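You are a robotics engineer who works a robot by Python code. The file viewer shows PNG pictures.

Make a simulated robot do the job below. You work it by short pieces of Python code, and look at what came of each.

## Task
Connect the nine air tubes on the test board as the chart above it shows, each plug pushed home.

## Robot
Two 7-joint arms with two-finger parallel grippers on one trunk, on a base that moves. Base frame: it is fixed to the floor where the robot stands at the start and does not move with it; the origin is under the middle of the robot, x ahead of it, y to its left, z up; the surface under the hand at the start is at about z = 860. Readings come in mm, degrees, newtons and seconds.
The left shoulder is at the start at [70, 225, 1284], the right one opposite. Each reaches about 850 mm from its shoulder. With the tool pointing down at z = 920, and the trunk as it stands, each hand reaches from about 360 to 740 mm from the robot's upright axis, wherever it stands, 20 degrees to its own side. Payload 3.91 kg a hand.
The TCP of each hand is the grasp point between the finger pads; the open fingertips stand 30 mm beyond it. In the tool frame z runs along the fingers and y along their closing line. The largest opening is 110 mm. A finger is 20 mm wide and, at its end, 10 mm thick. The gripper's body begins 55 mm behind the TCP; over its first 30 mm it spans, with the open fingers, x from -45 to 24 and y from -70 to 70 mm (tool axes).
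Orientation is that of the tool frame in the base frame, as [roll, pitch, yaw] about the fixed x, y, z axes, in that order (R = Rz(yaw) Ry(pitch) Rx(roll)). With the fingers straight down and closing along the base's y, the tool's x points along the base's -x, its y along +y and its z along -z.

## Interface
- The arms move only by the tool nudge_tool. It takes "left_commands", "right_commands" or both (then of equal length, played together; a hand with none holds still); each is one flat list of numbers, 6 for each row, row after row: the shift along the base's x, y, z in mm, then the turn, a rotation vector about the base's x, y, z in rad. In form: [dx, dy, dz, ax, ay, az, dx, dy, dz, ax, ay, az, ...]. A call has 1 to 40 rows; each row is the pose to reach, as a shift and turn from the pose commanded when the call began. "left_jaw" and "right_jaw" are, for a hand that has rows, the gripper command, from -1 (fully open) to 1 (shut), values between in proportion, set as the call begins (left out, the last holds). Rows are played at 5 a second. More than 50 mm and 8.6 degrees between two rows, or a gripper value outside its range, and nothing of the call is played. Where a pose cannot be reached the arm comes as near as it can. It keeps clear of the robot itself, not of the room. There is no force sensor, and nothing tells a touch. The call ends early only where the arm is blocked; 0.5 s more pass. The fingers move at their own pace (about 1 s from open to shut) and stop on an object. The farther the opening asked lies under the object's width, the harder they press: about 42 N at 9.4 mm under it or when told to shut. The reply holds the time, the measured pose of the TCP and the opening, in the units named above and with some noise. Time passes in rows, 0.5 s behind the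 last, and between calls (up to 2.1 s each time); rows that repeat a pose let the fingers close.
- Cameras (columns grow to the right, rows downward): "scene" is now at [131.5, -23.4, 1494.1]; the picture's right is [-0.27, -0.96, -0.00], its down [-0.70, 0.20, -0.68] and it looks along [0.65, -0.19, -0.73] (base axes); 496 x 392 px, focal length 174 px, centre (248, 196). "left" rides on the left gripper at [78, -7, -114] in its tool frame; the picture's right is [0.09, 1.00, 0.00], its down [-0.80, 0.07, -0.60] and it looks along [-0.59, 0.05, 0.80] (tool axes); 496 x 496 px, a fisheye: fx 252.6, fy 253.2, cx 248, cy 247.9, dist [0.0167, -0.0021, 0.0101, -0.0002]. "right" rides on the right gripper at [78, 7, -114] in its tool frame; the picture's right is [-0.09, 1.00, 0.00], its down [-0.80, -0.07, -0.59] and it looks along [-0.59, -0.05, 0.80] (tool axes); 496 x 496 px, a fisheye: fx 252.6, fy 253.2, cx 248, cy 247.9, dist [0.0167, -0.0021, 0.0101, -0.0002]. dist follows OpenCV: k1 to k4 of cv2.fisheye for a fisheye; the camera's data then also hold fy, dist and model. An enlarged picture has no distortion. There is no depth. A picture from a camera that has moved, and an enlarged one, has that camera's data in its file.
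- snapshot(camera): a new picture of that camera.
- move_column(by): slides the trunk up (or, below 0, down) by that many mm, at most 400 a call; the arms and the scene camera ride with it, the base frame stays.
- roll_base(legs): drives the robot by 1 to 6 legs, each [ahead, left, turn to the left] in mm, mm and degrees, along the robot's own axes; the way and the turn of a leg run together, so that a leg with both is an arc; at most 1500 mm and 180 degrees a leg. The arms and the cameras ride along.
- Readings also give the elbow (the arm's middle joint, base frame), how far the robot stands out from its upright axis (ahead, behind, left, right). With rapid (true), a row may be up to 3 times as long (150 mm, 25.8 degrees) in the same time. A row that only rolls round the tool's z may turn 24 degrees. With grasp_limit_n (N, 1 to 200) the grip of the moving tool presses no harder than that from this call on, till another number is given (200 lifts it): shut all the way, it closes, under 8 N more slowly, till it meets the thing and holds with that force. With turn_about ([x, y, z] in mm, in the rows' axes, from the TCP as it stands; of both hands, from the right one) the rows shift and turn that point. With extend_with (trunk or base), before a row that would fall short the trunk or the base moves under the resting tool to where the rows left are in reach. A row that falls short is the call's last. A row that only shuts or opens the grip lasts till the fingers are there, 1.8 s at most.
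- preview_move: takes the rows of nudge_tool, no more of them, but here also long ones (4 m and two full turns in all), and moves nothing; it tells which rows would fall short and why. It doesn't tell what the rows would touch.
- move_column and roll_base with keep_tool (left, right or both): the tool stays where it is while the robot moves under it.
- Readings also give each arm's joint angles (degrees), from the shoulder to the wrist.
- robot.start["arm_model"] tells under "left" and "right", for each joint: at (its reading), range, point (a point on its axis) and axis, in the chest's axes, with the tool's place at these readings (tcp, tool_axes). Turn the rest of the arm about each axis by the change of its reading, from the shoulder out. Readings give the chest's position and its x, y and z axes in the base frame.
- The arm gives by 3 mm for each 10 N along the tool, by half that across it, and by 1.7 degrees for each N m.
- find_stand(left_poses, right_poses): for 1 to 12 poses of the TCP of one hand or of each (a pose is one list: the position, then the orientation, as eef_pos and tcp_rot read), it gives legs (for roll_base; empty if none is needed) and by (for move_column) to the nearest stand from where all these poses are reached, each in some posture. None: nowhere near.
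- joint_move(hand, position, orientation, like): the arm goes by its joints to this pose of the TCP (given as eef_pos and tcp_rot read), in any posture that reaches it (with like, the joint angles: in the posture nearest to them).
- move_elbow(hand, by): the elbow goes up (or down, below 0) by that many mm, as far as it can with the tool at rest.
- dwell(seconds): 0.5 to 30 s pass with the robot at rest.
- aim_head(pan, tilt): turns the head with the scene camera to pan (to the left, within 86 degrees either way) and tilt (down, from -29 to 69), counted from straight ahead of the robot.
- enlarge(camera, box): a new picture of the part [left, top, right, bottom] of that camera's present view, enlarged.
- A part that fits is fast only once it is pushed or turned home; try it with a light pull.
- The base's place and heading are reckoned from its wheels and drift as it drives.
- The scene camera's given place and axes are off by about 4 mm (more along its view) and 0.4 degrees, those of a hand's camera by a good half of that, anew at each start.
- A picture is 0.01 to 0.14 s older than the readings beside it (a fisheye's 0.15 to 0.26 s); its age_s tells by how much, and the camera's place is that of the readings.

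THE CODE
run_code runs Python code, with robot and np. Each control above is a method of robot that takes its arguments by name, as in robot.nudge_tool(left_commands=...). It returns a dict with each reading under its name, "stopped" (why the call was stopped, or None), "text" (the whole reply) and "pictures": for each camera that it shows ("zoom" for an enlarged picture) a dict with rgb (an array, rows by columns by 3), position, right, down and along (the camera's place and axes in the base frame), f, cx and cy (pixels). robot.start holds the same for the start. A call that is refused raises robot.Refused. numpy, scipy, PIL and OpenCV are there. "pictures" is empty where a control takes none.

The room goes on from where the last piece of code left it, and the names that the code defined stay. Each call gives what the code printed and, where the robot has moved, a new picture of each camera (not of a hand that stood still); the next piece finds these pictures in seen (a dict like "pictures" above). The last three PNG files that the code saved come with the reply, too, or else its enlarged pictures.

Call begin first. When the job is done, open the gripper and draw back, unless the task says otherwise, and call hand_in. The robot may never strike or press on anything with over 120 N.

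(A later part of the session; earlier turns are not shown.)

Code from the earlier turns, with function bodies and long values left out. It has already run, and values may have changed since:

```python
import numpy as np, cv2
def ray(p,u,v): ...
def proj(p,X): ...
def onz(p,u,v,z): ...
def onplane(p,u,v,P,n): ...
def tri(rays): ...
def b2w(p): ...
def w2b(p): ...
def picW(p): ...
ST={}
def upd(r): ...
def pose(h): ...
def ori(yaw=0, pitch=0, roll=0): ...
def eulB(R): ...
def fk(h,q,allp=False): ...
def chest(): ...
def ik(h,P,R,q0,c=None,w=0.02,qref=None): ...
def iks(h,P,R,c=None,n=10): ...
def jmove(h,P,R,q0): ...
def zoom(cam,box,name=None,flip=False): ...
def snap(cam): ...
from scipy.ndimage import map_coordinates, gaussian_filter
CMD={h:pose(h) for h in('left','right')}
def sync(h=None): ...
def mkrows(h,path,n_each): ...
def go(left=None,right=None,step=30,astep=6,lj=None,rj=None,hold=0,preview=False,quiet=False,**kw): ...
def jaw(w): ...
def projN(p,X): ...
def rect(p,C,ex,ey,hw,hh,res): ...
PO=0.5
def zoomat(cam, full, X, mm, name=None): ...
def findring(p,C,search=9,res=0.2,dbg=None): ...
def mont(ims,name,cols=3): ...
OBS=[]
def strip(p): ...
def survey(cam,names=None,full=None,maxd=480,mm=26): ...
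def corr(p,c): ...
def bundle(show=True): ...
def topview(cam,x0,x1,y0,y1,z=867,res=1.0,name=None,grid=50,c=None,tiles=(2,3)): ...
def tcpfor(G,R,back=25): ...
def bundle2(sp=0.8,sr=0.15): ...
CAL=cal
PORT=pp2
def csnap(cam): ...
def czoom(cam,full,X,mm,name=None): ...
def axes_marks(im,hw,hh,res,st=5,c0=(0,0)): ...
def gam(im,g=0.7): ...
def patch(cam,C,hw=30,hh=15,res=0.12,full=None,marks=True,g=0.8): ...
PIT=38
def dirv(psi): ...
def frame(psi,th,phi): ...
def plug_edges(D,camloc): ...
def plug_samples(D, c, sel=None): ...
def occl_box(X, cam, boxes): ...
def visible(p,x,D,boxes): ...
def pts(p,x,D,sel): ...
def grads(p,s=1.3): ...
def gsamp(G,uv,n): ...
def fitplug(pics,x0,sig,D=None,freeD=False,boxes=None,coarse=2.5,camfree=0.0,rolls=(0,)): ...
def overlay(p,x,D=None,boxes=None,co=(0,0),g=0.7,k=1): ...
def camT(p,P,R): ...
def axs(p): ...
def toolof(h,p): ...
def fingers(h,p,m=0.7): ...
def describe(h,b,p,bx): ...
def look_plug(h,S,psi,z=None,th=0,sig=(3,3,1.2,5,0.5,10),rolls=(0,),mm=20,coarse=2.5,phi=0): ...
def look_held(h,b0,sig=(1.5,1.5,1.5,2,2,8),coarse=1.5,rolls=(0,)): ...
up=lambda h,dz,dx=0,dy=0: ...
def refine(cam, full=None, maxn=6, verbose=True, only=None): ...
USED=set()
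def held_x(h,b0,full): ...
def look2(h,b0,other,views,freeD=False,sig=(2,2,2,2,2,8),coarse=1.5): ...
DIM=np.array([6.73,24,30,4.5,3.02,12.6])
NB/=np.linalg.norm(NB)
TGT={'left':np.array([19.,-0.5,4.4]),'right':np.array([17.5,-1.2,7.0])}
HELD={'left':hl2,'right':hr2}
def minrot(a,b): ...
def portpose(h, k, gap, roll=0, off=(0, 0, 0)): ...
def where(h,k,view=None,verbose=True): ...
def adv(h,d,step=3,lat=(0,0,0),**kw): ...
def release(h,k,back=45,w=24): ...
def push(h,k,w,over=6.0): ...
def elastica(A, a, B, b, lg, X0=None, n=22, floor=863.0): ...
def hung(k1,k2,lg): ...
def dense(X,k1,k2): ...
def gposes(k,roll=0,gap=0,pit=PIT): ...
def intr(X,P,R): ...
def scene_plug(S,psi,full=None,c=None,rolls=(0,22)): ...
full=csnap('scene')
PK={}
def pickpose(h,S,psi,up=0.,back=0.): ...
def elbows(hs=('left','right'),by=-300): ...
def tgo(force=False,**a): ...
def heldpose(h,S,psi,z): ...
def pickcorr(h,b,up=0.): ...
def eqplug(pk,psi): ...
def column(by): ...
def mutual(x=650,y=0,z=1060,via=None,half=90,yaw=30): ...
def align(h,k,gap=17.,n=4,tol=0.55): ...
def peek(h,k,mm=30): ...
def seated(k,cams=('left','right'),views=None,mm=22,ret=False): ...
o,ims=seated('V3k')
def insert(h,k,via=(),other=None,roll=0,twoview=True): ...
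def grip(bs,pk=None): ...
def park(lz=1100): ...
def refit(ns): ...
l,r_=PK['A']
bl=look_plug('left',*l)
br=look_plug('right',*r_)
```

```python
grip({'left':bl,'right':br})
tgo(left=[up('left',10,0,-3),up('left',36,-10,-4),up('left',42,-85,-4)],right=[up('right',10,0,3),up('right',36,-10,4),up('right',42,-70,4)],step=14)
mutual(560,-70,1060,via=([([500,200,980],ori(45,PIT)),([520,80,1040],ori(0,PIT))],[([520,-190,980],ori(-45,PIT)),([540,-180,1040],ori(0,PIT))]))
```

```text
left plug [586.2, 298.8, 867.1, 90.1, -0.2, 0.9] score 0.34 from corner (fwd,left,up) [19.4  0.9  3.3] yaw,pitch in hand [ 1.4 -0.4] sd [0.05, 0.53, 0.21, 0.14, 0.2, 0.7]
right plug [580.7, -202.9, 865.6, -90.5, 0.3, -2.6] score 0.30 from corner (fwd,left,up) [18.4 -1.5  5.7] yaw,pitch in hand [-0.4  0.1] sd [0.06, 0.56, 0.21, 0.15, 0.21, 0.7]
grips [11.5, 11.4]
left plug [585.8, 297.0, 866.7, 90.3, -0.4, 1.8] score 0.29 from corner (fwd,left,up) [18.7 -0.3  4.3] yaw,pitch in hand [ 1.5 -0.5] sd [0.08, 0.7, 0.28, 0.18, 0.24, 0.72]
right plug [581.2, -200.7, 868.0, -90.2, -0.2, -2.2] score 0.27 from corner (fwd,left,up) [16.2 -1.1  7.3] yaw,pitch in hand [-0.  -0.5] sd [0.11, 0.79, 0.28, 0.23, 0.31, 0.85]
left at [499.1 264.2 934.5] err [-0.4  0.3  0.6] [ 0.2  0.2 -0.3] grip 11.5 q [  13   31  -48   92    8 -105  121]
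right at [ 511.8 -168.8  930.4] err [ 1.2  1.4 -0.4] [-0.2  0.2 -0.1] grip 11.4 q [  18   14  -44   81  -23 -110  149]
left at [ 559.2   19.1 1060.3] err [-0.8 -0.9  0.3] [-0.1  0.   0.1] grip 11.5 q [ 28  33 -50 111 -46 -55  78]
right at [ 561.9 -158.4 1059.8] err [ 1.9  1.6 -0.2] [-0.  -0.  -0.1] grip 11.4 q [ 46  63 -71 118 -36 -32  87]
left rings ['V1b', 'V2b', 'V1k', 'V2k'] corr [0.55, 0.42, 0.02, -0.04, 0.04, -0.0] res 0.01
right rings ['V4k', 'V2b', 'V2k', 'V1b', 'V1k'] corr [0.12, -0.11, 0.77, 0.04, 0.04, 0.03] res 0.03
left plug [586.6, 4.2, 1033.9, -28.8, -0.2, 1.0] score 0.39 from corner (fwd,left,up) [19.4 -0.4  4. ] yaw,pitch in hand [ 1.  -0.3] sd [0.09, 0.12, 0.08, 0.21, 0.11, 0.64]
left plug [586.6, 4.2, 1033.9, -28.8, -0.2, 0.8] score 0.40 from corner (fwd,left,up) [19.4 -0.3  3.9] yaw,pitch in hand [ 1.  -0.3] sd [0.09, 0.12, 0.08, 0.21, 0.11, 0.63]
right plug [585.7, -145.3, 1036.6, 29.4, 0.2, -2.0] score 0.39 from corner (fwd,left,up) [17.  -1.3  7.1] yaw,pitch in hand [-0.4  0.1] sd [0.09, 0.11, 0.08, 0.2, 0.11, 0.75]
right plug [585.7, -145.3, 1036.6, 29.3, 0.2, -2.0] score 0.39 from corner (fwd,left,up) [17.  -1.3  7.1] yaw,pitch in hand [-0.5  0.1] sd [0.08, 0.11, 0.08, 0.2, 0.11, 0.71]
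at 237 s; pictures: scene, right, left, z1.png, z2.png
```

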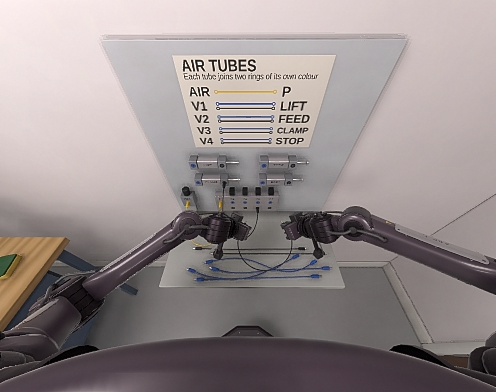

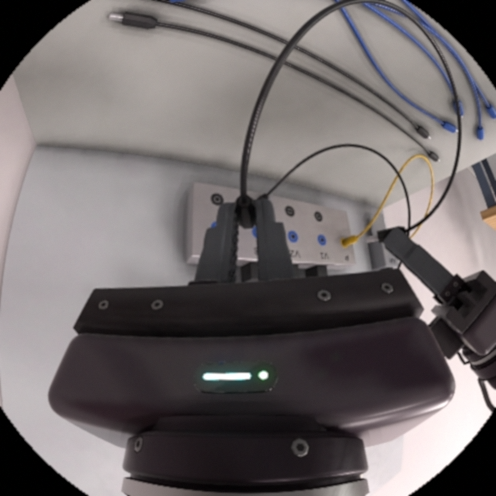

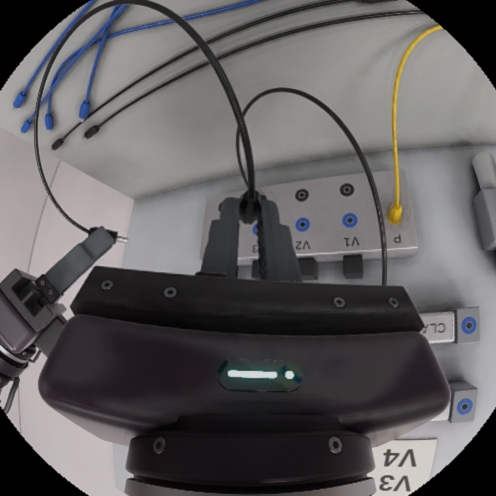

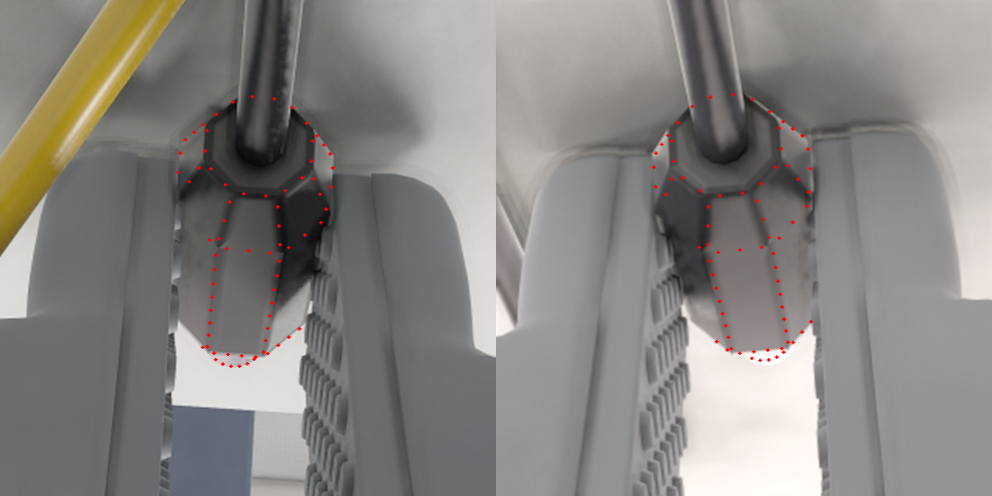

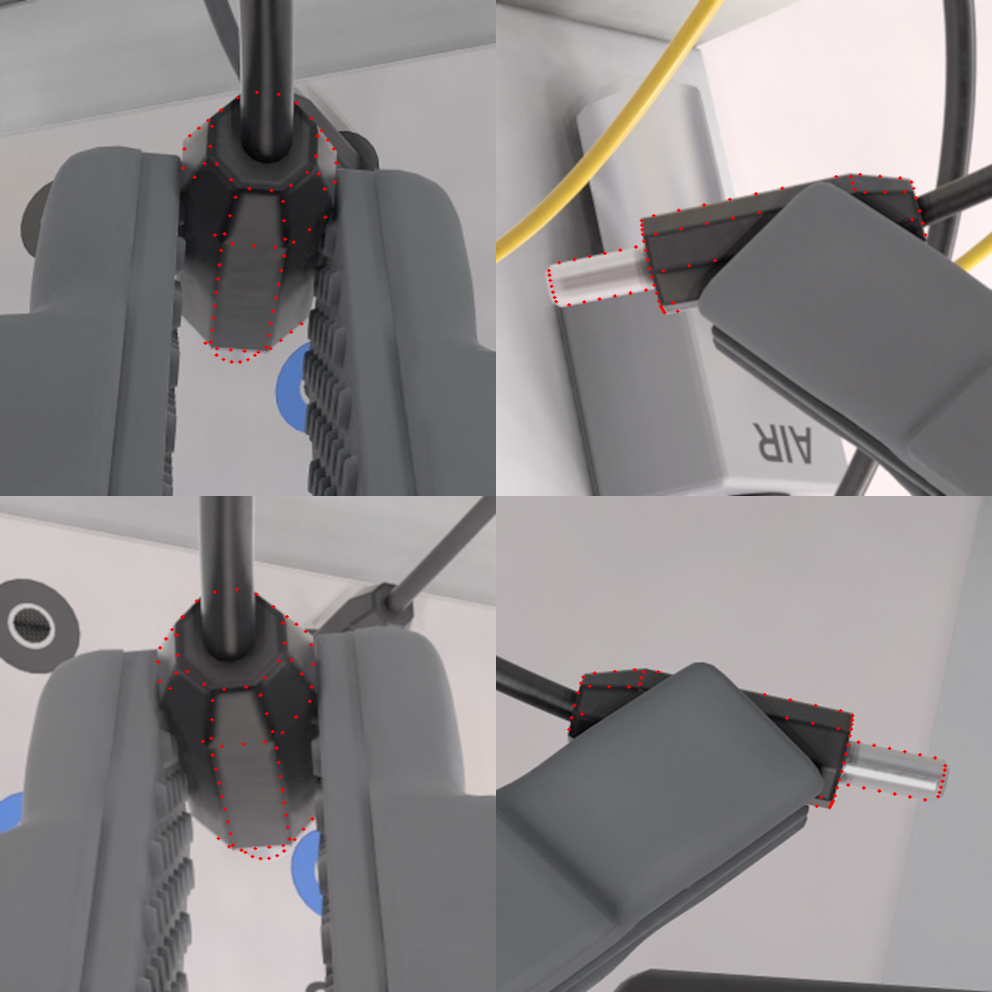

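```python
ok=insert('left','V2k',via=[([590,5,1050],ori(-5,PIT)),portpose('left','V2k',65,off=(0,0,40))],other=[([590,-190,1060],ori(30,PIT)),([640,-190,1050],ori(35,PIT))])
```

```text
left at [685.7   7.1 969.5] err [-0.1 -0.2  0.5] [-0.  -0.2 -0.1] grip 11.5 q [ 42  16 -68  73 -18 -57  83]
right at [ 640.9 -189.2 1050.2] err [0.9 0.8 0.2] [-0.3 -0.1 -0.2] grip 11.4 q [ 52  57 -71  99 -39 -18  78]
left plug [715.2, 7.0, 944.4, -0.3, 0.4, 0.7] score 0.38 from corner (fwd,left,up) [19.4 -0.4  4.1] yaw,pitch in hand [ 1.1 -0. ] sd [0.4, 0.07, 0.16, 0.17, 0.17, 0.75]
  tip change in grip [-0.01, -0.03, 0.24]
  left->V2k gap 19.95 tip off (y,z) -0.42 0.73  angle(y,z) 0.11 0.21 rings 3
  left->V2k gap 16.66 tip off (y,z) -0.46 -0.36  angle(y,z) 0.17 0.16 rings 3
  left->V2k gap 16.47 tip off (y,z) 0.51 -0.06  angle(y,z) 0.09 0.16 rings 3
  left->V2k gap 9.77 tip off (y,z) 0.19 -0.23  angle(y,z) 0.11 0.26 rings 3
  left->V2k gap 0.08 tip off (y,z) 0.10 -0.26  angle(y,z) -0.48 0.10 rings 3
  left->V2k gap 0.12 tip off (y,z) 0.17 -0.13  angle(y,z) 0.41 0.03 rings 3
  lag pushing -5.3, pulling 3.0; gap 0.08 -> 0.12
V2k HOME
at 248 s; pictures: scene, right, left, z1.png
```

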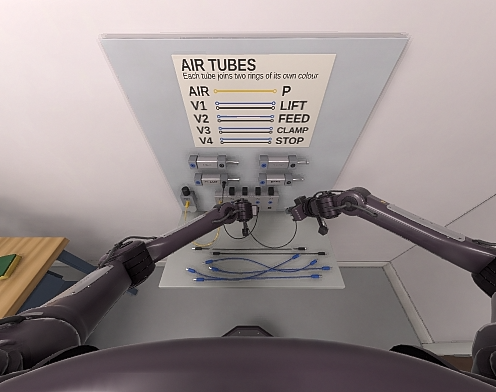

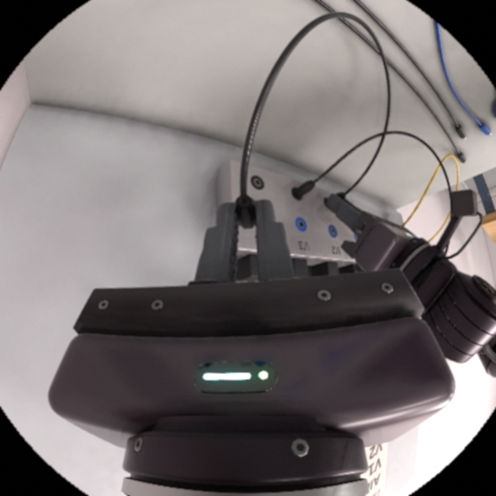

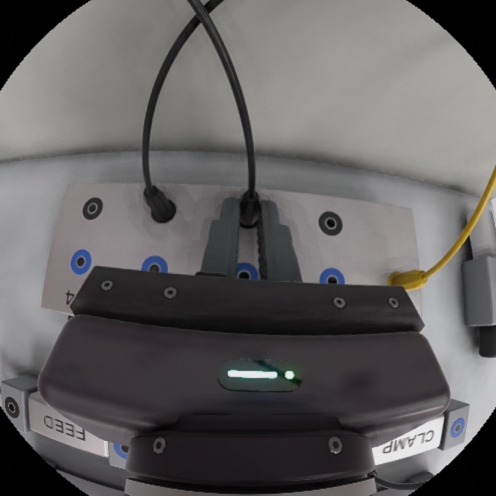

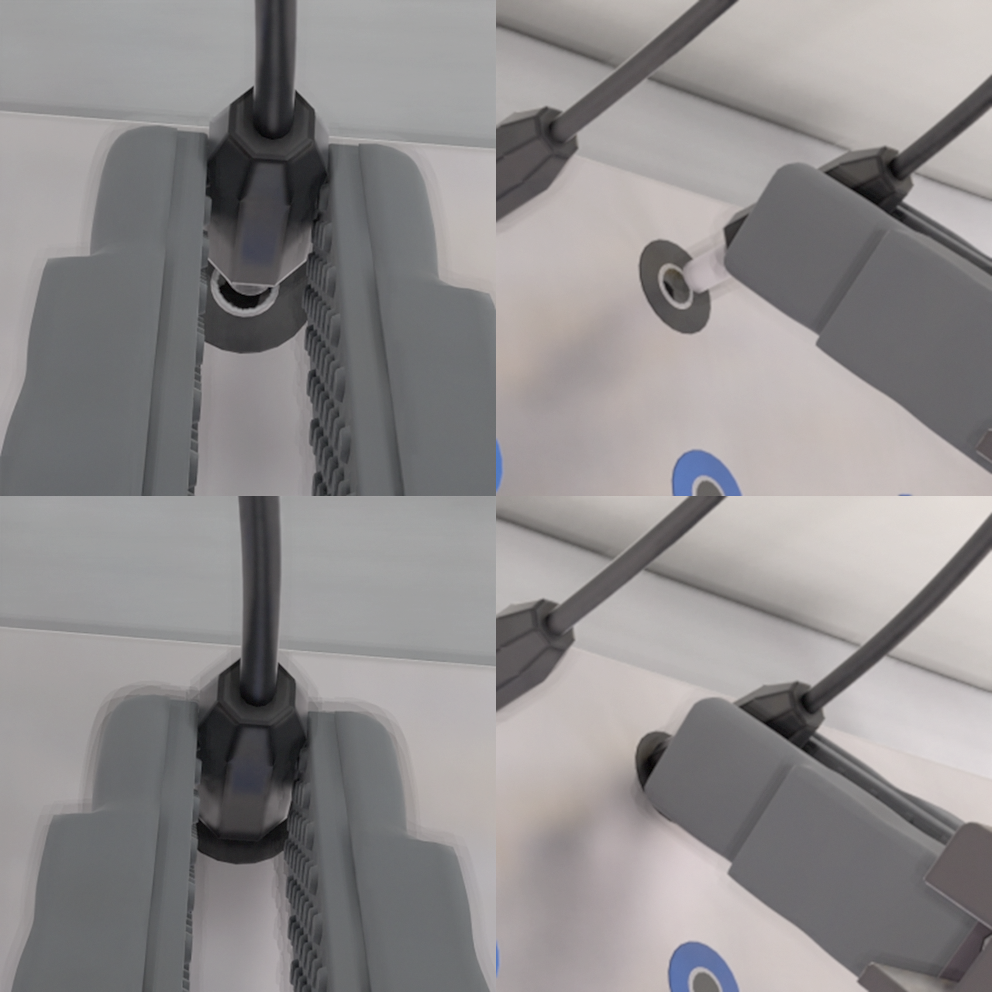

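```python
release('left','V2k')
tgo(left=[([610,5,1050],ori(0,PIT)),([510,20,1080],ori(0,PIT))],quiet=True,step=20)
ok=insert('right','FEEDk',via=[([640,-185,1120],ori(10,PIT))],other=([510,170,1080],ori(0,PIT)))
```

```text
left at [ 510.2  170.  1080.6] err [ 0.2 -0.   0.6] [-0.   0.  -0.2] grip 24.3 q [ -3  41 -20 130 -44 -71  86]
right at [ 690.7 -176.1 1139.1] err [3.1 1.6 0.9] [-0.4 -0.  -0.1] grip 11.4 q [ 62  43 -64  96 -65 -45 121]
right plug [716.2, -176.9, 1115.7, -0.2, 0.2, -1.3] score 0.35 from corner (fwd,left,up) [17.  -1.1  7.3] yaw,pitch in hand [-0.5  0.2] sd [0.42, 0.07, 0.16, 0.18, 0.18, 0.85]
  tip change in grip [0.0, 0.2, 0.22]
  right->FEEDk gap 17.75 tip off (y,z) 1.82 0.12  angle(y,z) 0.10 -0.02 rings 5
  right->FEEDk gap 17.01 tip off (y,z) 0.57 -0.09  angle(y,z) 0.03 -0.03 rings 5
  right->FEEDk gap 17.73 tip off (y,z) -0.61 0.01  angle(y,z) 0.04 -0.03 rings 5
  right->FEEDk gap 17.19 tip off (y,z) 0.15 0.02  angle(y,z) 0.01 -0.02 rings 5
  right->FEEDk gap 9.53 tip off (y,z) -0.34 0.01  angle(y,z) -0.16 -0.06 rings 5
  right->FEEDk gap -0.11 tip off (y,z) -0.22 -0.10  angle(y,z) -0.62 -0.13 rings 5
  right->FEEDk gap -0.12 tip off (y,z) -0.27 -0.06  angle(y,z) 0.18 0.02 rings 5
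  lag pushing -5.4, pulling 3.8; gap -0.11 -> -0.12
FEEDk HOME
at 264 s; pictures: scene, right, left, z1.png
```

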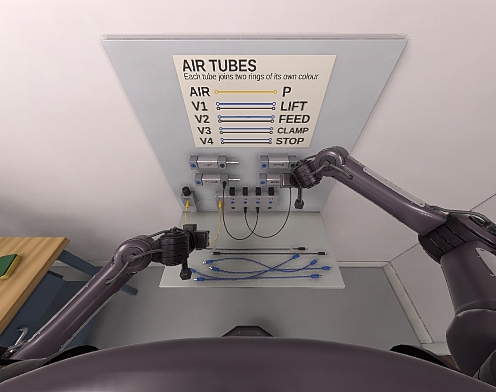

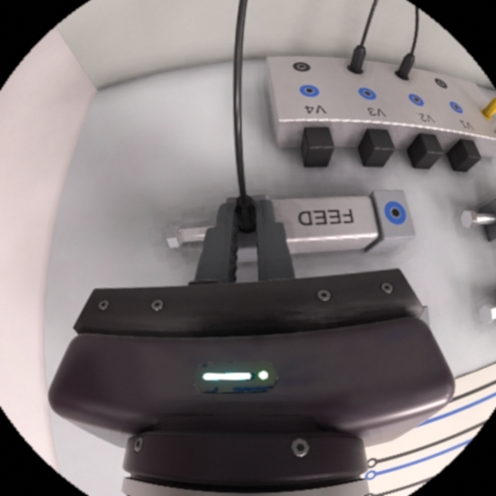

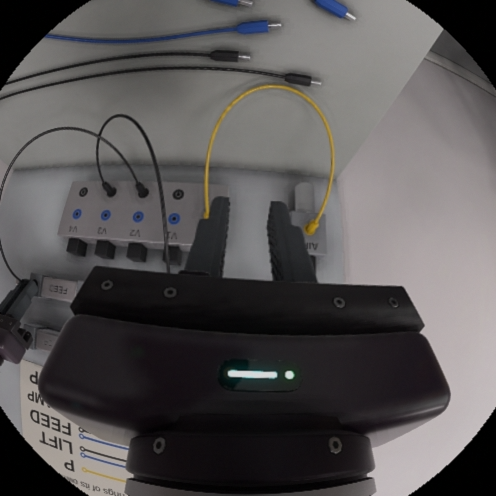

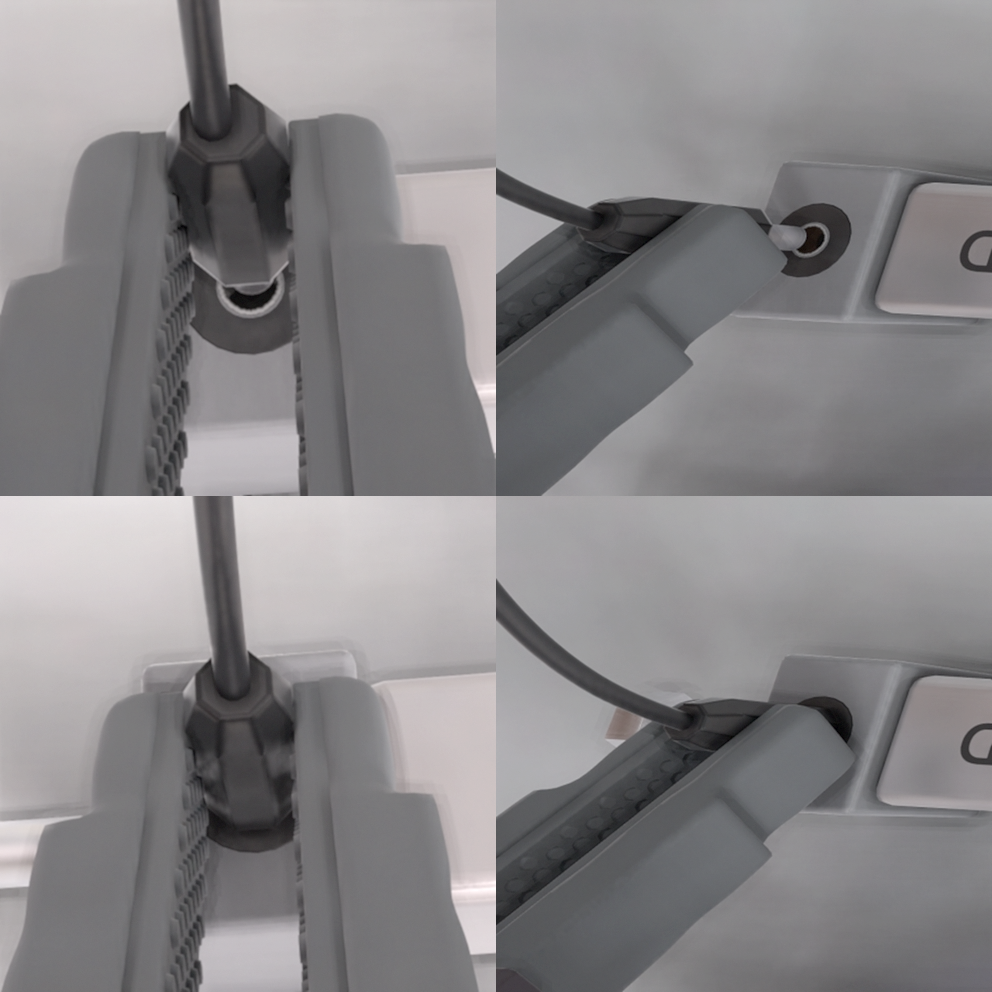

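```python
release('right','FEEDk')
tgo(right=[([600,-220,1170],ori(0,PIT)),([560,-290,1100],ori(0,PIT))],rj=jaw(19),quiet=True)
elbows(('right',),-150)
refit('BC')
l,r_=PK['B']
tgo(left=[([500,190,1040],ori(25,PIT)),([480,205,970],ori(60,PIT)),pickpose('left',[500,234],80,35,4),pickpose('left',*l,26,4),pickpose('left',*l,13,4)],
    right=[([520,-270,1050],ori(-20,PIT)),([490,-250,980],ori(-55,PIT)),pickpose('right',[500,-267],-80,40,4),pickpose('right',*r_,28,4),pickpose('right',*r_,13,4)],hold=2,step=22,lj=jaw(21))
bl=look_plug('left',*l); br=look_plug('right',*r_); mont([bl['im'],br['im']],'z1.png')
```

```text
right elbow [ 157.1 -448.7 1215. ] [ -2  48  -2 121 -62 -52  92] [0.9 1.7 0.4]
B [560.6 234.  867.2  90.1  -0.    2.9] 0.32
B [ 558.5 -266.5  867.1  -89.7   -0.3   -2.7] 0.37
C [537.9 149.5 867.2  89.6   0.1   7.6] 0.34
C [ 535.7 -351.   867.2  -89.8   -0.2   -6.6] 0.40
left at [561.4 200.6 906.3] err [1.2 0.8 0.7] [ 0.1  0.  -0.1] grip 21.4 q [  25   16  -51   70    3 -101  127]
right at [ 561.1 -233.2  902.6] err [ 1.5  0.4 -0.4] [-0.2 -0.   0. ] grip 18.8 q [ 24  19 -49  71   2 -99 126]
left plug [562.0, 234.3, 868.0, 89.9, 0.0, -1.5] score 0.30 from corner (fwd,left,up) [22.7 -1.1 -9.5] yaw,pitch in hand [-0.3 -0.1] sd [0.05, 0.56, 0.26, 0.14, 0.23, 0.59]
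right plug [557.1, -268.5, 866.9, -90.3, 0.3, -3.0] score 0.30 from corner (fwd,left,up) [23.  -3.6 -5.8] yaw,pitch in hand [-0.5  0. ] sd [0.06, 0.57, 0.25, 0.14, 0.22, 0.69]
at 277 s; pictures: scene, right, left, z3.png, z1.png
```

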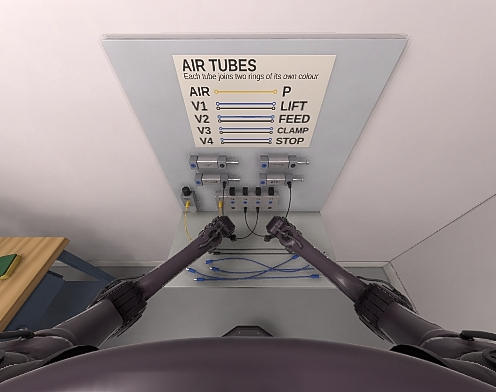

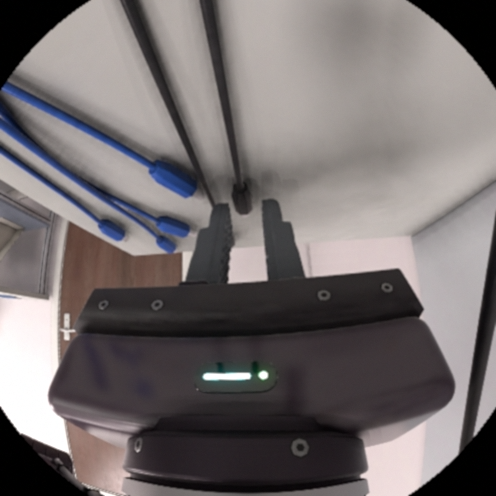

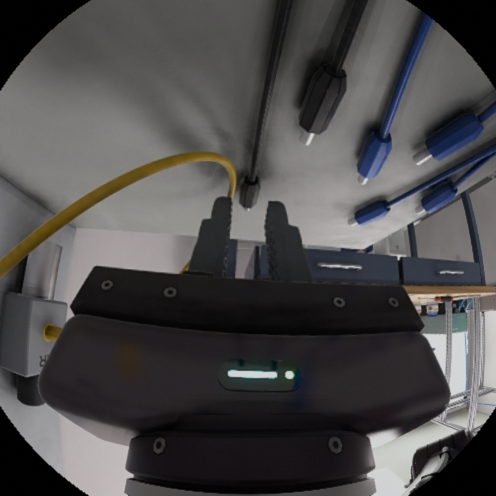

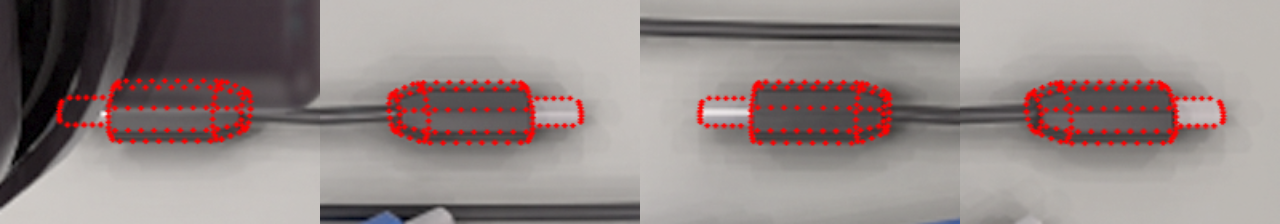

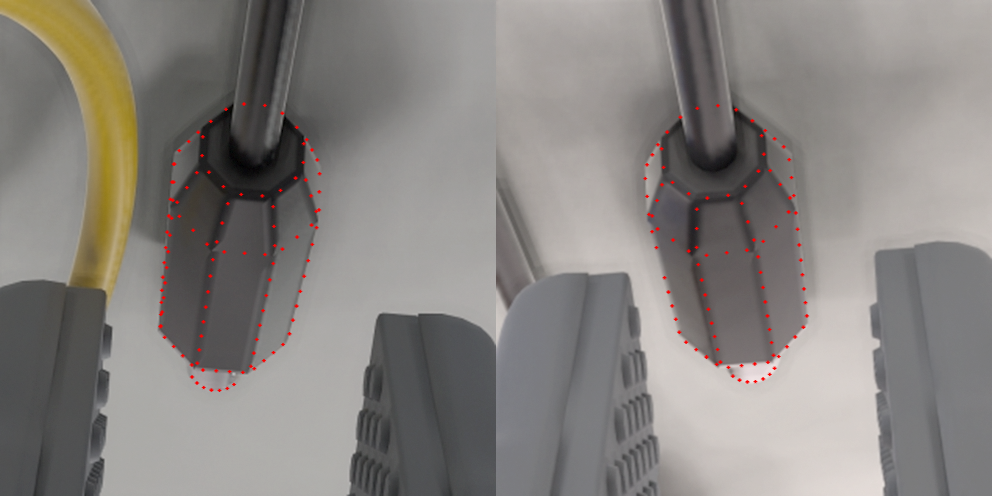

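```python
base=pickcorr('left',bl,0); print(base[0])
at=lambda dy,dz,dx=0:(base[0]+np.array([dx,dy,dz]),base[1])
tgo(left=[up('left',12),at(-62,24,0.5)],step=12,lj=jaw(21),quiet=True)
tgo(left=[at(-62,24,0.5),at(-62,9,0.5)],step=6,lj=jaw(10),hold=3)
P,R=pose('left'); ims=[gam(czoom('left',csnap('left'),P+R[:,2]*35,35)['rgb'])]
mont(ims,'z1.png')
```

```text
[560.7 202.9 891.7]
left at [562.9 142.5 900.6] err [ 1.7  1.6 -0.1] [0.2 0.  0.1] grip 10.2 q [  28    8  -56   62    5 -102  129]
at 280 s; pictures: scene, left, z1.png
```

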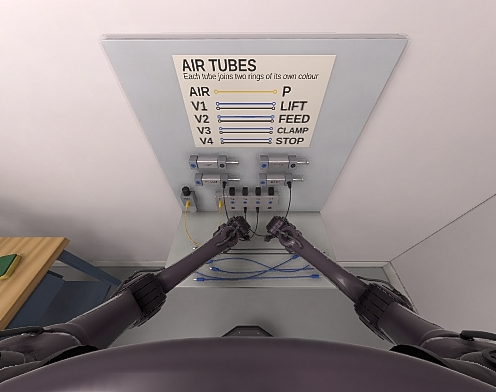

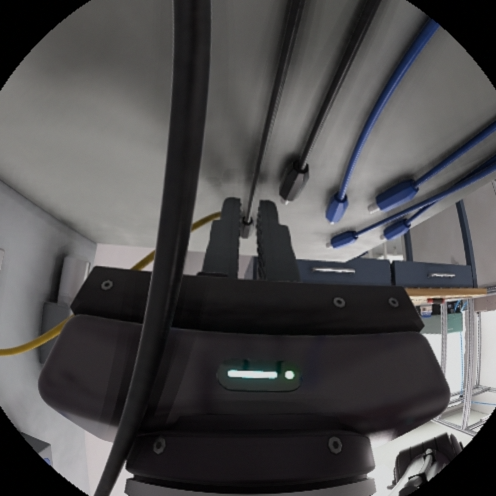

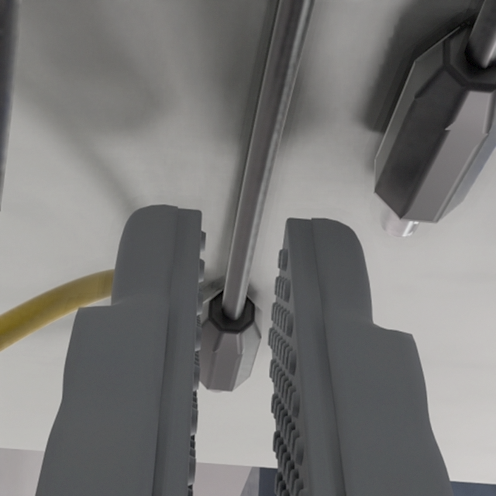

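```python
ims=[]
def fpic(h,mm=35):
    P,R=pose(h); return gam(czoom(h,csnap(h),P+R[:,2]*33,mm)['rgb'])
tgo(left=[at(-60,1.8,0),at(-40,1.8,0)],step=6,hold=1,quiet=True); ims.append(fpic('left'))
tgo(left=at(-38,1.8,-0.3),lj=jaw(21),hold=4,quiet=True); ims.append(fpic('left'))
tgo(left=at(-3,1.8,-0.5),step=6,hold=2); ims.append(fpic('left'))
bl=look_plug('left',*l); mont(ims+[bl['im']],'z1.png',2)
```

```text
left at [560.9 200.4 893.1] err [ 0.7  0.5 -0.4] [0.3 0.2 0.2] grip 21.3 q [ 25  15 -52  67   5 -99 126]
left plug [562.2, 232.6, 867.2, 90.1, -0.5, 1.0] score 0.31 from corner (fwd,left,up) [21.2 -0.4  2.7] yaw,pitch in hand [-0.  -0.7] sd [0.06, 0.55, 0.22, 0.15, 0.2, 0.71]
at 285 s; pictures: scene, left, z1.png
```

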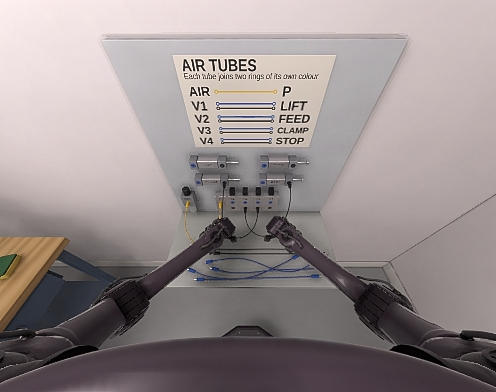

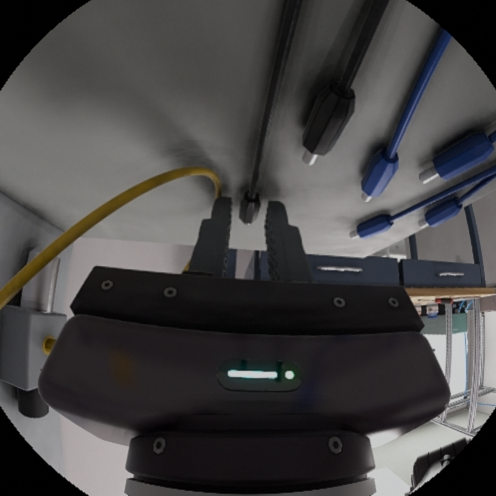

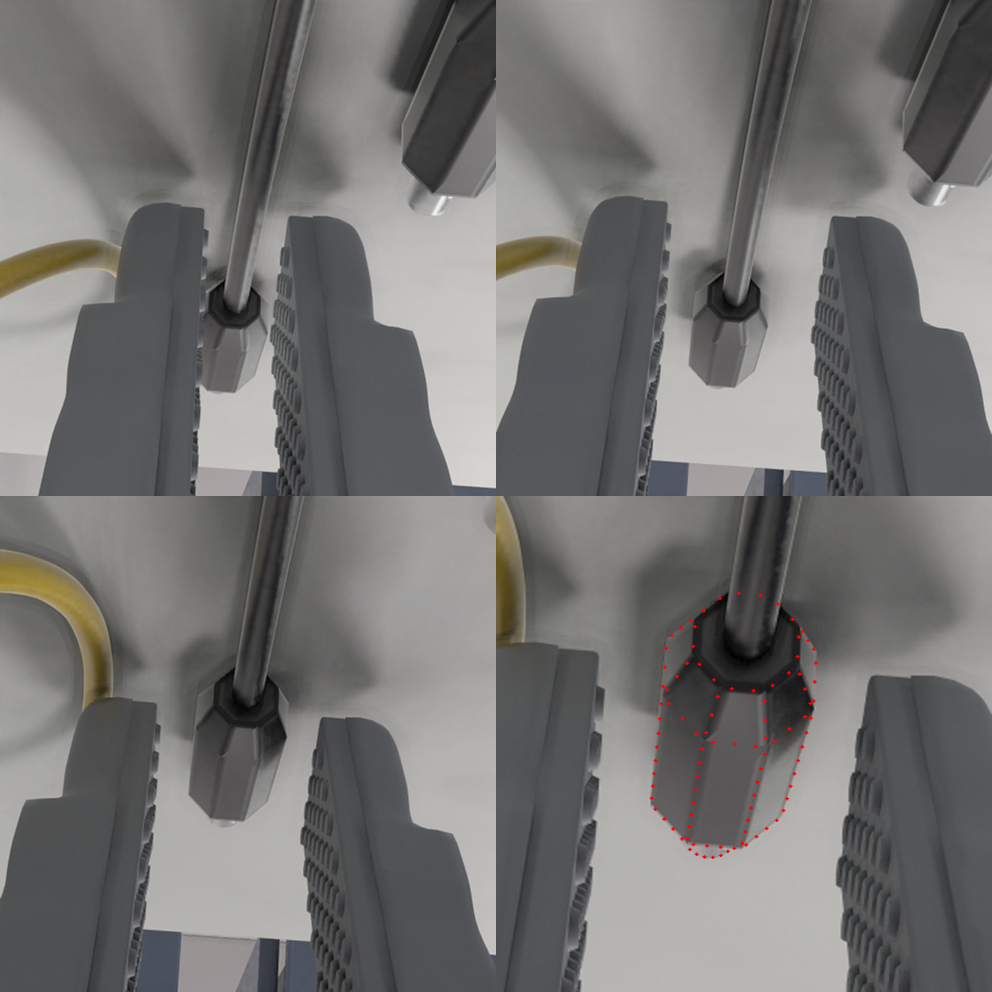

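```python
tgo(left=pickcorr('left',bl,1.7),lj=jaw(16),hold=4,quiet=True)
br=look_plug('right',*r_)
tgo(right=[pickcorr('right',br,6),pickcorr('right',br,1.2)],step=5,hold=2,quiet=True)
def grip2(bs):
    bs={h:look_plug(h,b['x'][:2],b['x'][3],z=b['x'][2],phi=b['x'][5]) for h,b in bs.items()}
    tgo(**{h:pickcorr(h,b,0) for h,b in bs.items()},step=5,hold=1,quiet=True)
    a={h:CMD[h] for h in bs}; a.update({h[0]+'j':1 for h in bs})
    go(**a,hold=5,quiet=True)
    print('grips',[ST[h+'_grip_width'] for h in bs])
    for h,b in bs.items():
        b0=dict(b); b0['tool']=np.array([10,0,30.])+ori(0,PIT).T@TGT[h]; b0['F']=ori(0,PIT).T@frame(0,0,0)
        HELD[h]=look_held(h,b0,sig=(1.5,1.5,1.5,1.5,1.,5),coarse=3)
    mont([HELD[h]['im'] for h in bs]+[fpic(h) for h in bs],'z1.png',2)
grip2({'left':bl,'right':br})
```

```text
right plug [556.8, -268.0, 866.2, -90.3, 0.3, -3.0] score 0.30 from corner (fwd,left,up) [22.6 -3.7 -6.4] yaw,pitch in hand [-0.5  0.1] sd [0.06, 0.58, 0.26, 0.15, 0.22, 0.7]
left plug [562.2, 232.5, 866.5, 90.2, -0.3, 0.1] score 0.32 from corner (fwd,left,up) [19.7 -1.1  2.8] yaw,pitch in hand [-0.  -0.5] sd [0.07, 0.57, 0.23, 0.15, 0.21, 0.74]
right plug [558.2, -267.6, 865.6, -89.9, 0.5, -3.4] score 0.32 from corner (fwd,left,up) [19.5 -1.5  5.5] yaw,pitch in hand [-0.2  0.2] sd [0.06, 0.53, 0.2, 0.14, 0.19, 0.68]
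grips [11.2, 11.1]
left plug [563.1, 232.7, 867.4, 91.0, -0.7, 1.5] score 0.28 from corner (fwd,left,up) [19.  -0.5  4.1] yaw,pitch in hand [ 0.9 -1. ] sd [0.1, 0.74, 0.29, 0.22, 0.25, 0.74]
right plug [557.2, -267.5, 867.9, -90.0, 0.4, -2.4] score 0.28 from corner (fwd,left,up) [17.2 -1.3  7. ] yaw,pitch in hand [-0.3  0. ] sd [0.1, 0.74, 0.28, 0.23, 0.27, 0.8]
at 290 s; pictures: scene, right, left, z1.png
```

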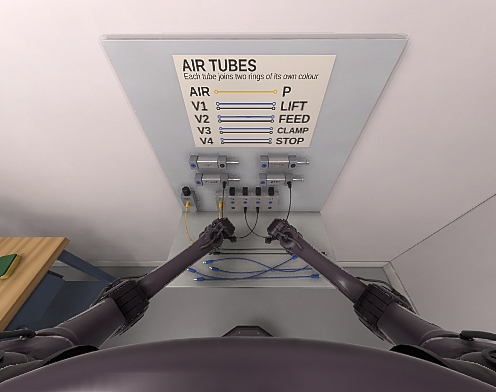

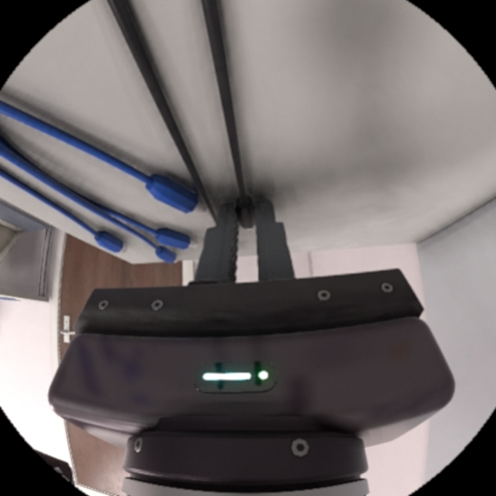

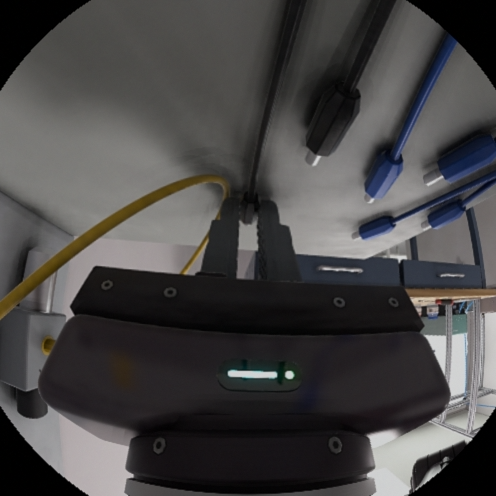

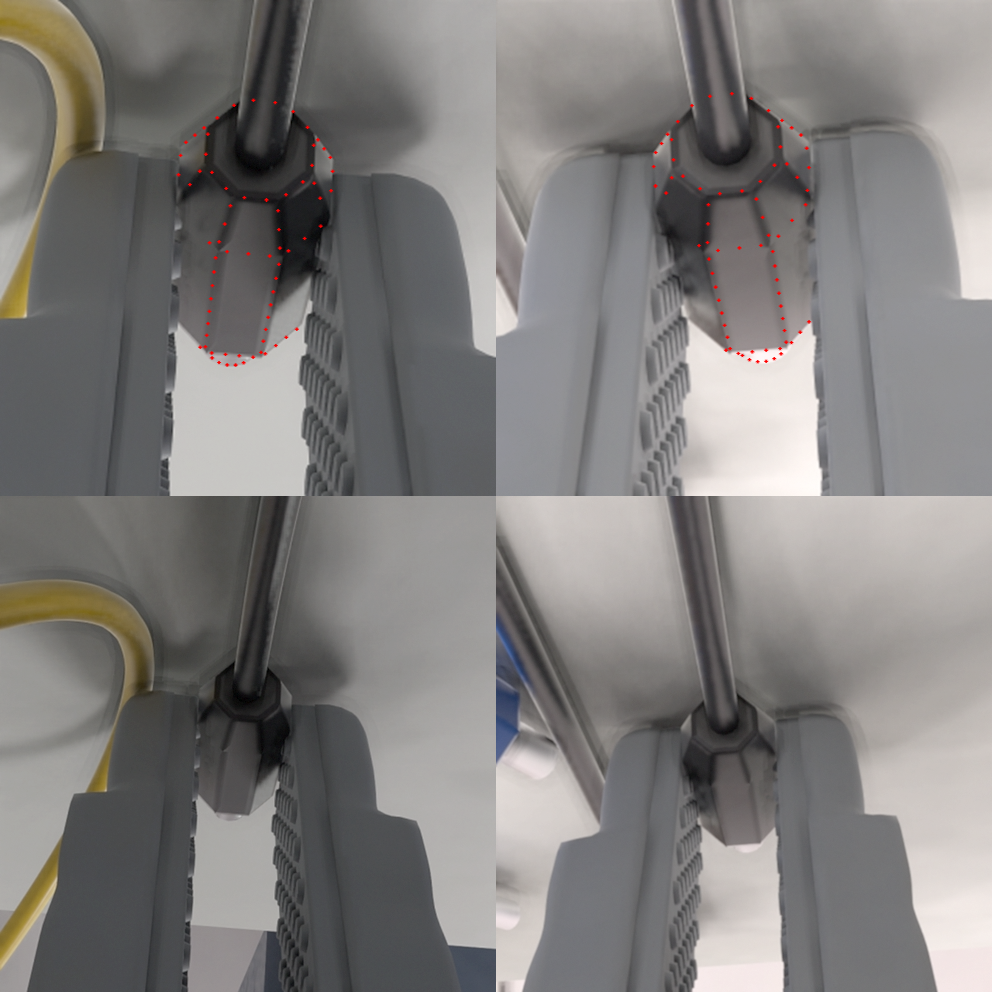

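```python
tgo(left=[up('left',12,-2,-3),up('left',38,-14,-4),up('left',44,-60,-4)],right=[up('right',12,0,3),up('right',38,-10,4),up('right',44,-60,4)],step=14)
mutual(520,-110,1080,via=([([490,150,990],ori(45,PIT)),([500,40,1060],ori(0,PIT))],[([490,-240,990],ori(-45,PIT)),([510,-220,1060],ori(0,PIT))]))
```

```text
left at [501.1 198.4 936.1] err [0.4 0.7 0.1] [0.3 0.  0. ] grip 11.2 q [  17   23  -51   88    1 -109  131]
right at [ 499.9 -234.5  932.6] err [ 2.9  0.6 -0.7] [-0.1  0.6 -0. ] grip 11.1 q [  15   27  -50   90    4 -107  126]
left at [ 521.2  -19.4 1080.9] err [1.2 0.6 0.9] [ 0.1 -0.  -0.1] grip 11.2 q [ 23  25 -48 116 -51 -66  80]
right at [ 521.  -197.8 1080.2] err [1.  2.2 0.2] [-0.  -0.1 -0.2] grip 11.1 q [ 11  68 -33 126 -43 -31  81]
left rings ['V1b', 'V2b', 'V3b', 'V1k'] corr [0.39, -0.25, 0.71, 0.01, 0.02, 0.06] res 0.02
right rings ['V2b'] corr [-1.11, -0.72, 0.17, 0.09, -0.15, -0.03] res 0.01
left plug [547.9, -35.4, 1054.4, -28.6, -0.9, 1.5] score 0.40 from corner (fwd,left,up) [19.7 -0.1  3.6] yaw,pitch in hand [ 1.5 -0.8] sd [0.09, 0.12, 0.08, 0.23, 0.11, 0.67]
left plug [547.9, -35.4, 1054.4, -28.6, -1.0, 1.8] score 0.40 from corner (fwd,left,up) [19.8 -0.2  3.6] yaw,pitch in hand [ 1.5 -0.9] sd [0.09, 0.12, 0.08, 0.22, 0.11, 0.68]
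right plug [545.1, -185.7, 1057.2, 29.2, -0.1, -1.6] score 0.37 from corner (fwd,left,up) [17.4 -1.5  7.2] yaw,pitch in hand [-0.5 -0.3] sd [0.09, 0.12, 0.08, 0.2, 0.11, 0.73]
right plug [545.1, -185.8, 1057.2, 29.2, -0.1, -1.8] score 0.36 from corner (fwd,left,up) [17.4 -1.5  7.2] yaw,pitch in hand [-0.5 -0.2] sd [0.09, 0.12, 0.08, 0.2, 0.11, 0.73]
at 298 s; pictures: scene, right, left, z2.png
```

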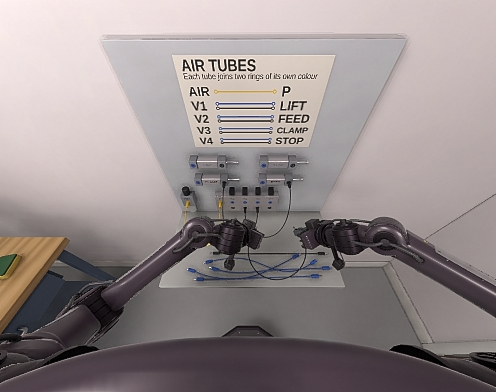

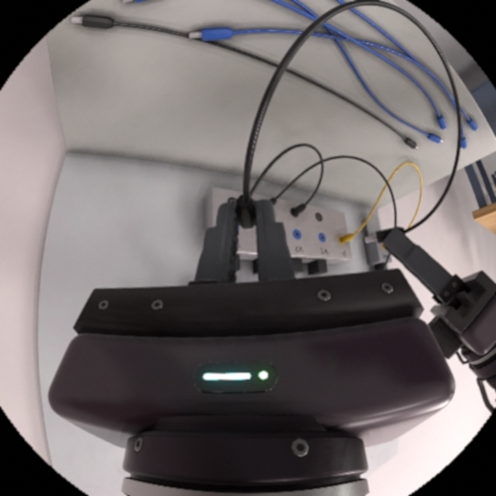

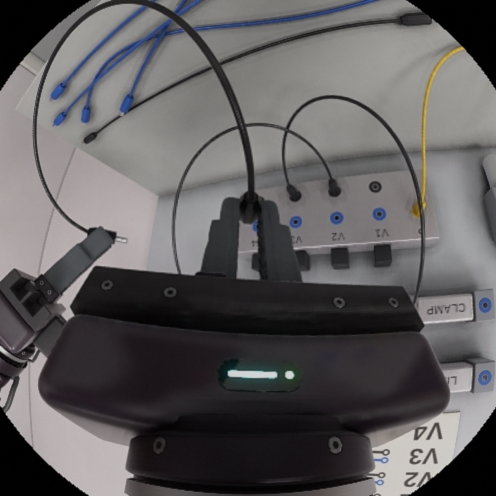

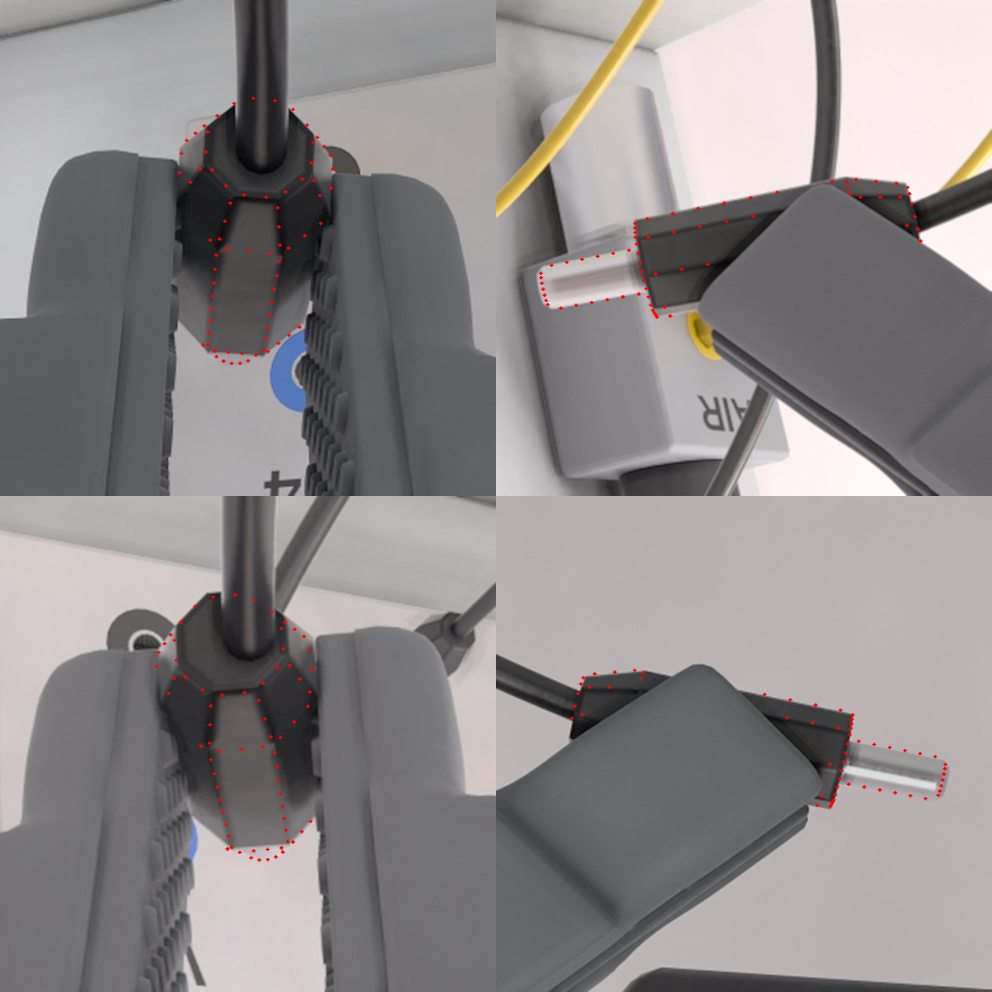

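```python
print('ring radius',np.mean([o['rad'] for o in OBS if o['cam']!='scene']),np.std([o['rad'] for o in OBS if o['cam']!='scene']))
RT=float(np.median([o['rad'] for o in OBS if o['cam']!='scene']))
EY=np.array([0.0036,1,0]); EZ=np.array([0,0,1.])
def occl_cyl(X,cam,A,B,rad):
    # segment cam->X passes within rad of segment A-B (sampled)
    out=np.zeros(len(X),bool); d=X-cam; L_=np.linalg.norm(d,axis=1); d=d/L_[:,None]
    for t in np.linspace(0,1,12):
        Q=A+(B-A)*t-cam; s=d@Q; out|=(np.linalg.norm(Q-d*s[:,None],axis=1)<rad)&(s<L_)
    return out
def ring_edges(cam,p,k,bx,held):
    C=PORT[k]; ang=np.linspace(0,2*np.pi,96,endpoint=False); U=np.cos(ang)[:,None]*EY+np.sin(ang)[:,None]*EZ
    ok=np.ones(96,bool)
    for rr in(RT-1.2,RT+1.5):
        X=C+U*rr; u,v=projN(p,X); ok&=(u>4)&(v>4)&(u<p['rgb'].shape[1]-4)&(v<p['rgb'].shape[0]-4)
        if bx: ok&=~occl_box(X,p['position'],bx)
        if k in USED: ok&=~occl_cyl(X,p['position'],C-NB*4,C-NB*27,7.3)
        if held is not None: ok&=~occl_cyl(X,p['position'],held[0],held[1],7.3)
    if ok.sum()<14: return None
    g=gaussian_filter(p['rgb'].astype(float),(1,1,0)); rr=np.arange(RT-3,RT+3,0.05)
    X=C+U[:,None,:]*rr[None,:,None]; u,v=projN(p,X)
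    prof=np.stack([map_coordinates(g[...,c],[v-PO,u-PO],order=1,mode='nearest') for c in range(3)],-1)
    d=np.linalg.norm(np.gradient(gaussian_filter(prof,(0,2,0)),axis=1),axis=2)
    # best shift of the circle
    gg=np.arange(-2.2,2.21,0.1); sy,sz=np.meshgrid(gg,gg); sh=sy.ravel()[:,None]*np.cos(ang)+sz.ravel()[:,None]*np.sin(ang)
    idx=np.clip(np.round((sh+3)/0.05).astype(int),0,len(rr)-1); sc_=(np.sqrt(d[np.arange(96),idx])*ok).sum(1)-0.3*(sy**2+sz**2).ravel()
    j0=idx[sc_.argmax()]; win=np.abs(np.arange(len(rr))[None]-j0[:,None])<=9; dw=d*win; mx=dw.max(1,keepdims=True)
    wg=np.maximum(dw-0.6*mx,0)+1e-9; re=(wg*rr).sum(1)/wg.sum(1)
    ok&=(np.abs(re-rr[j0])<0.22)&(mx[:,0]>0.4*np.median(mx[ok]))&(mx[:,0]>0.8)
    if ok.sum()<14: return None
    return np.stack(projN(p,C+U[ok]*re[ok,None]),1)
HOLD={'left':True,'right':True}
def refine(cam,full=None,maxn=7,verbose=True,only=None):
    raw=snap(cam) if full is None else full; fc=corr(raw,CAL[cam]); cand=[]; bx=None; held=None
    if cam!='scene':
        bx=fingers(cam,fc,m=1.5); P,R=toolof(cam,fc); bx=bx+[(P,R,[-45,-72,-110],[26,72,-53])]
        if ST[cam+'_grip_width']<14: S=P+R@HELD[cam]['tool']; a=R@HELD[cam]['ax']; held=(S+a*8,S-a*27)
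    for k,C in PORT.items():
        u,v=proj(fc,C); d=np.linalg.norm(C-fc['position'])
        if cam!='scene' and(not(22<u<474 and 20<v<280) or d>460 or np.hypot(u-248,v-248)>232 or (C-fc['position'])[0]/d<0.35): continue
        cand.append((d,k))
    ob=[]
    for d,k in sorted(cand):
        try: z=zoomat(cam,fc,PORT[k],22)
        except robot.Refused: continue
        e=ring_edges(cam,corr(z,CAL[cam]),k,bx,held)
        if e is not None: ob.append((k,strip(z),e))
        if len(ob)>=maxn: break
    def f(e):
        res=[]
        for k,z,uv in ob:
            p=corr(z,CAL[cam]+e); d=((uv[:,0]-p['cx'])/p['f'])[:,None]*p['right']+((uv[:,1]-p['cy'])/p['f'])[:,None]*p['down']+p['along']
            X=p['position']+d*(((PORT[k]-p['position'])@NB)/(d@NB))[:,None]
            res.append((np.linalg.norm(X-PORT[k],axis=1)-RT)/0.3)
        return np.concatenate(res+[e/np.r_[.7,.7,.7,.09,.09,.09]])
    e=np.zeros(6); r_=f(e)
    for it in range(8):
        r_=f(e); J=np.stack([(f(e+1e-3*q)-r_)/1e-3 for q in np.eye(6)],1); w=np.ones(len(r_))
        if it>0: w[:-6]=1/np.sqrt(1+(r_[:-6]/(1.0 if it<3 else 0.35))**2)
        e=e-np.linalg.lstsq(J*w[:,None],r_*w,rcond=None)[0]
    r_=f(e)[:-6]*0.3; i=0; info=[]; ng=0
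    for k,z,uv in ob:
        m=np.median(np.abs(r_[i:i+len(uv)])); info.append('%s:%d/%.2f'%(k,len(uv),m)); i+=len(uv); ng+=m<0.12
    if verbose: print(cam,'rings',*info,'corr',np.round(e,2).tolist())
    return raw,CAL[cam]+e,ng
for c in('left','right'): refine(c)
```

```text
ring radius 9.508896791888342 0.05894600329444118
left rings V1b:96/0.03 V2b:96/0.03 P:51/0.03 V3b:96/0.03 V1k:96/0.03 V2k:62/0.04 V3k:62/0.04 corr [0.35, -0.28, 0.73, 0.01, 0.03, 0.06]
right rings V4k:25/0.04 V2b:42/0.03 corr [-1.22, -0.63, -0.3, 0.08, -0.13, -0.06]
at 298 s; pictures: 1225_zoom.png, 1226_zoom.png, 1227_zoom.png
```

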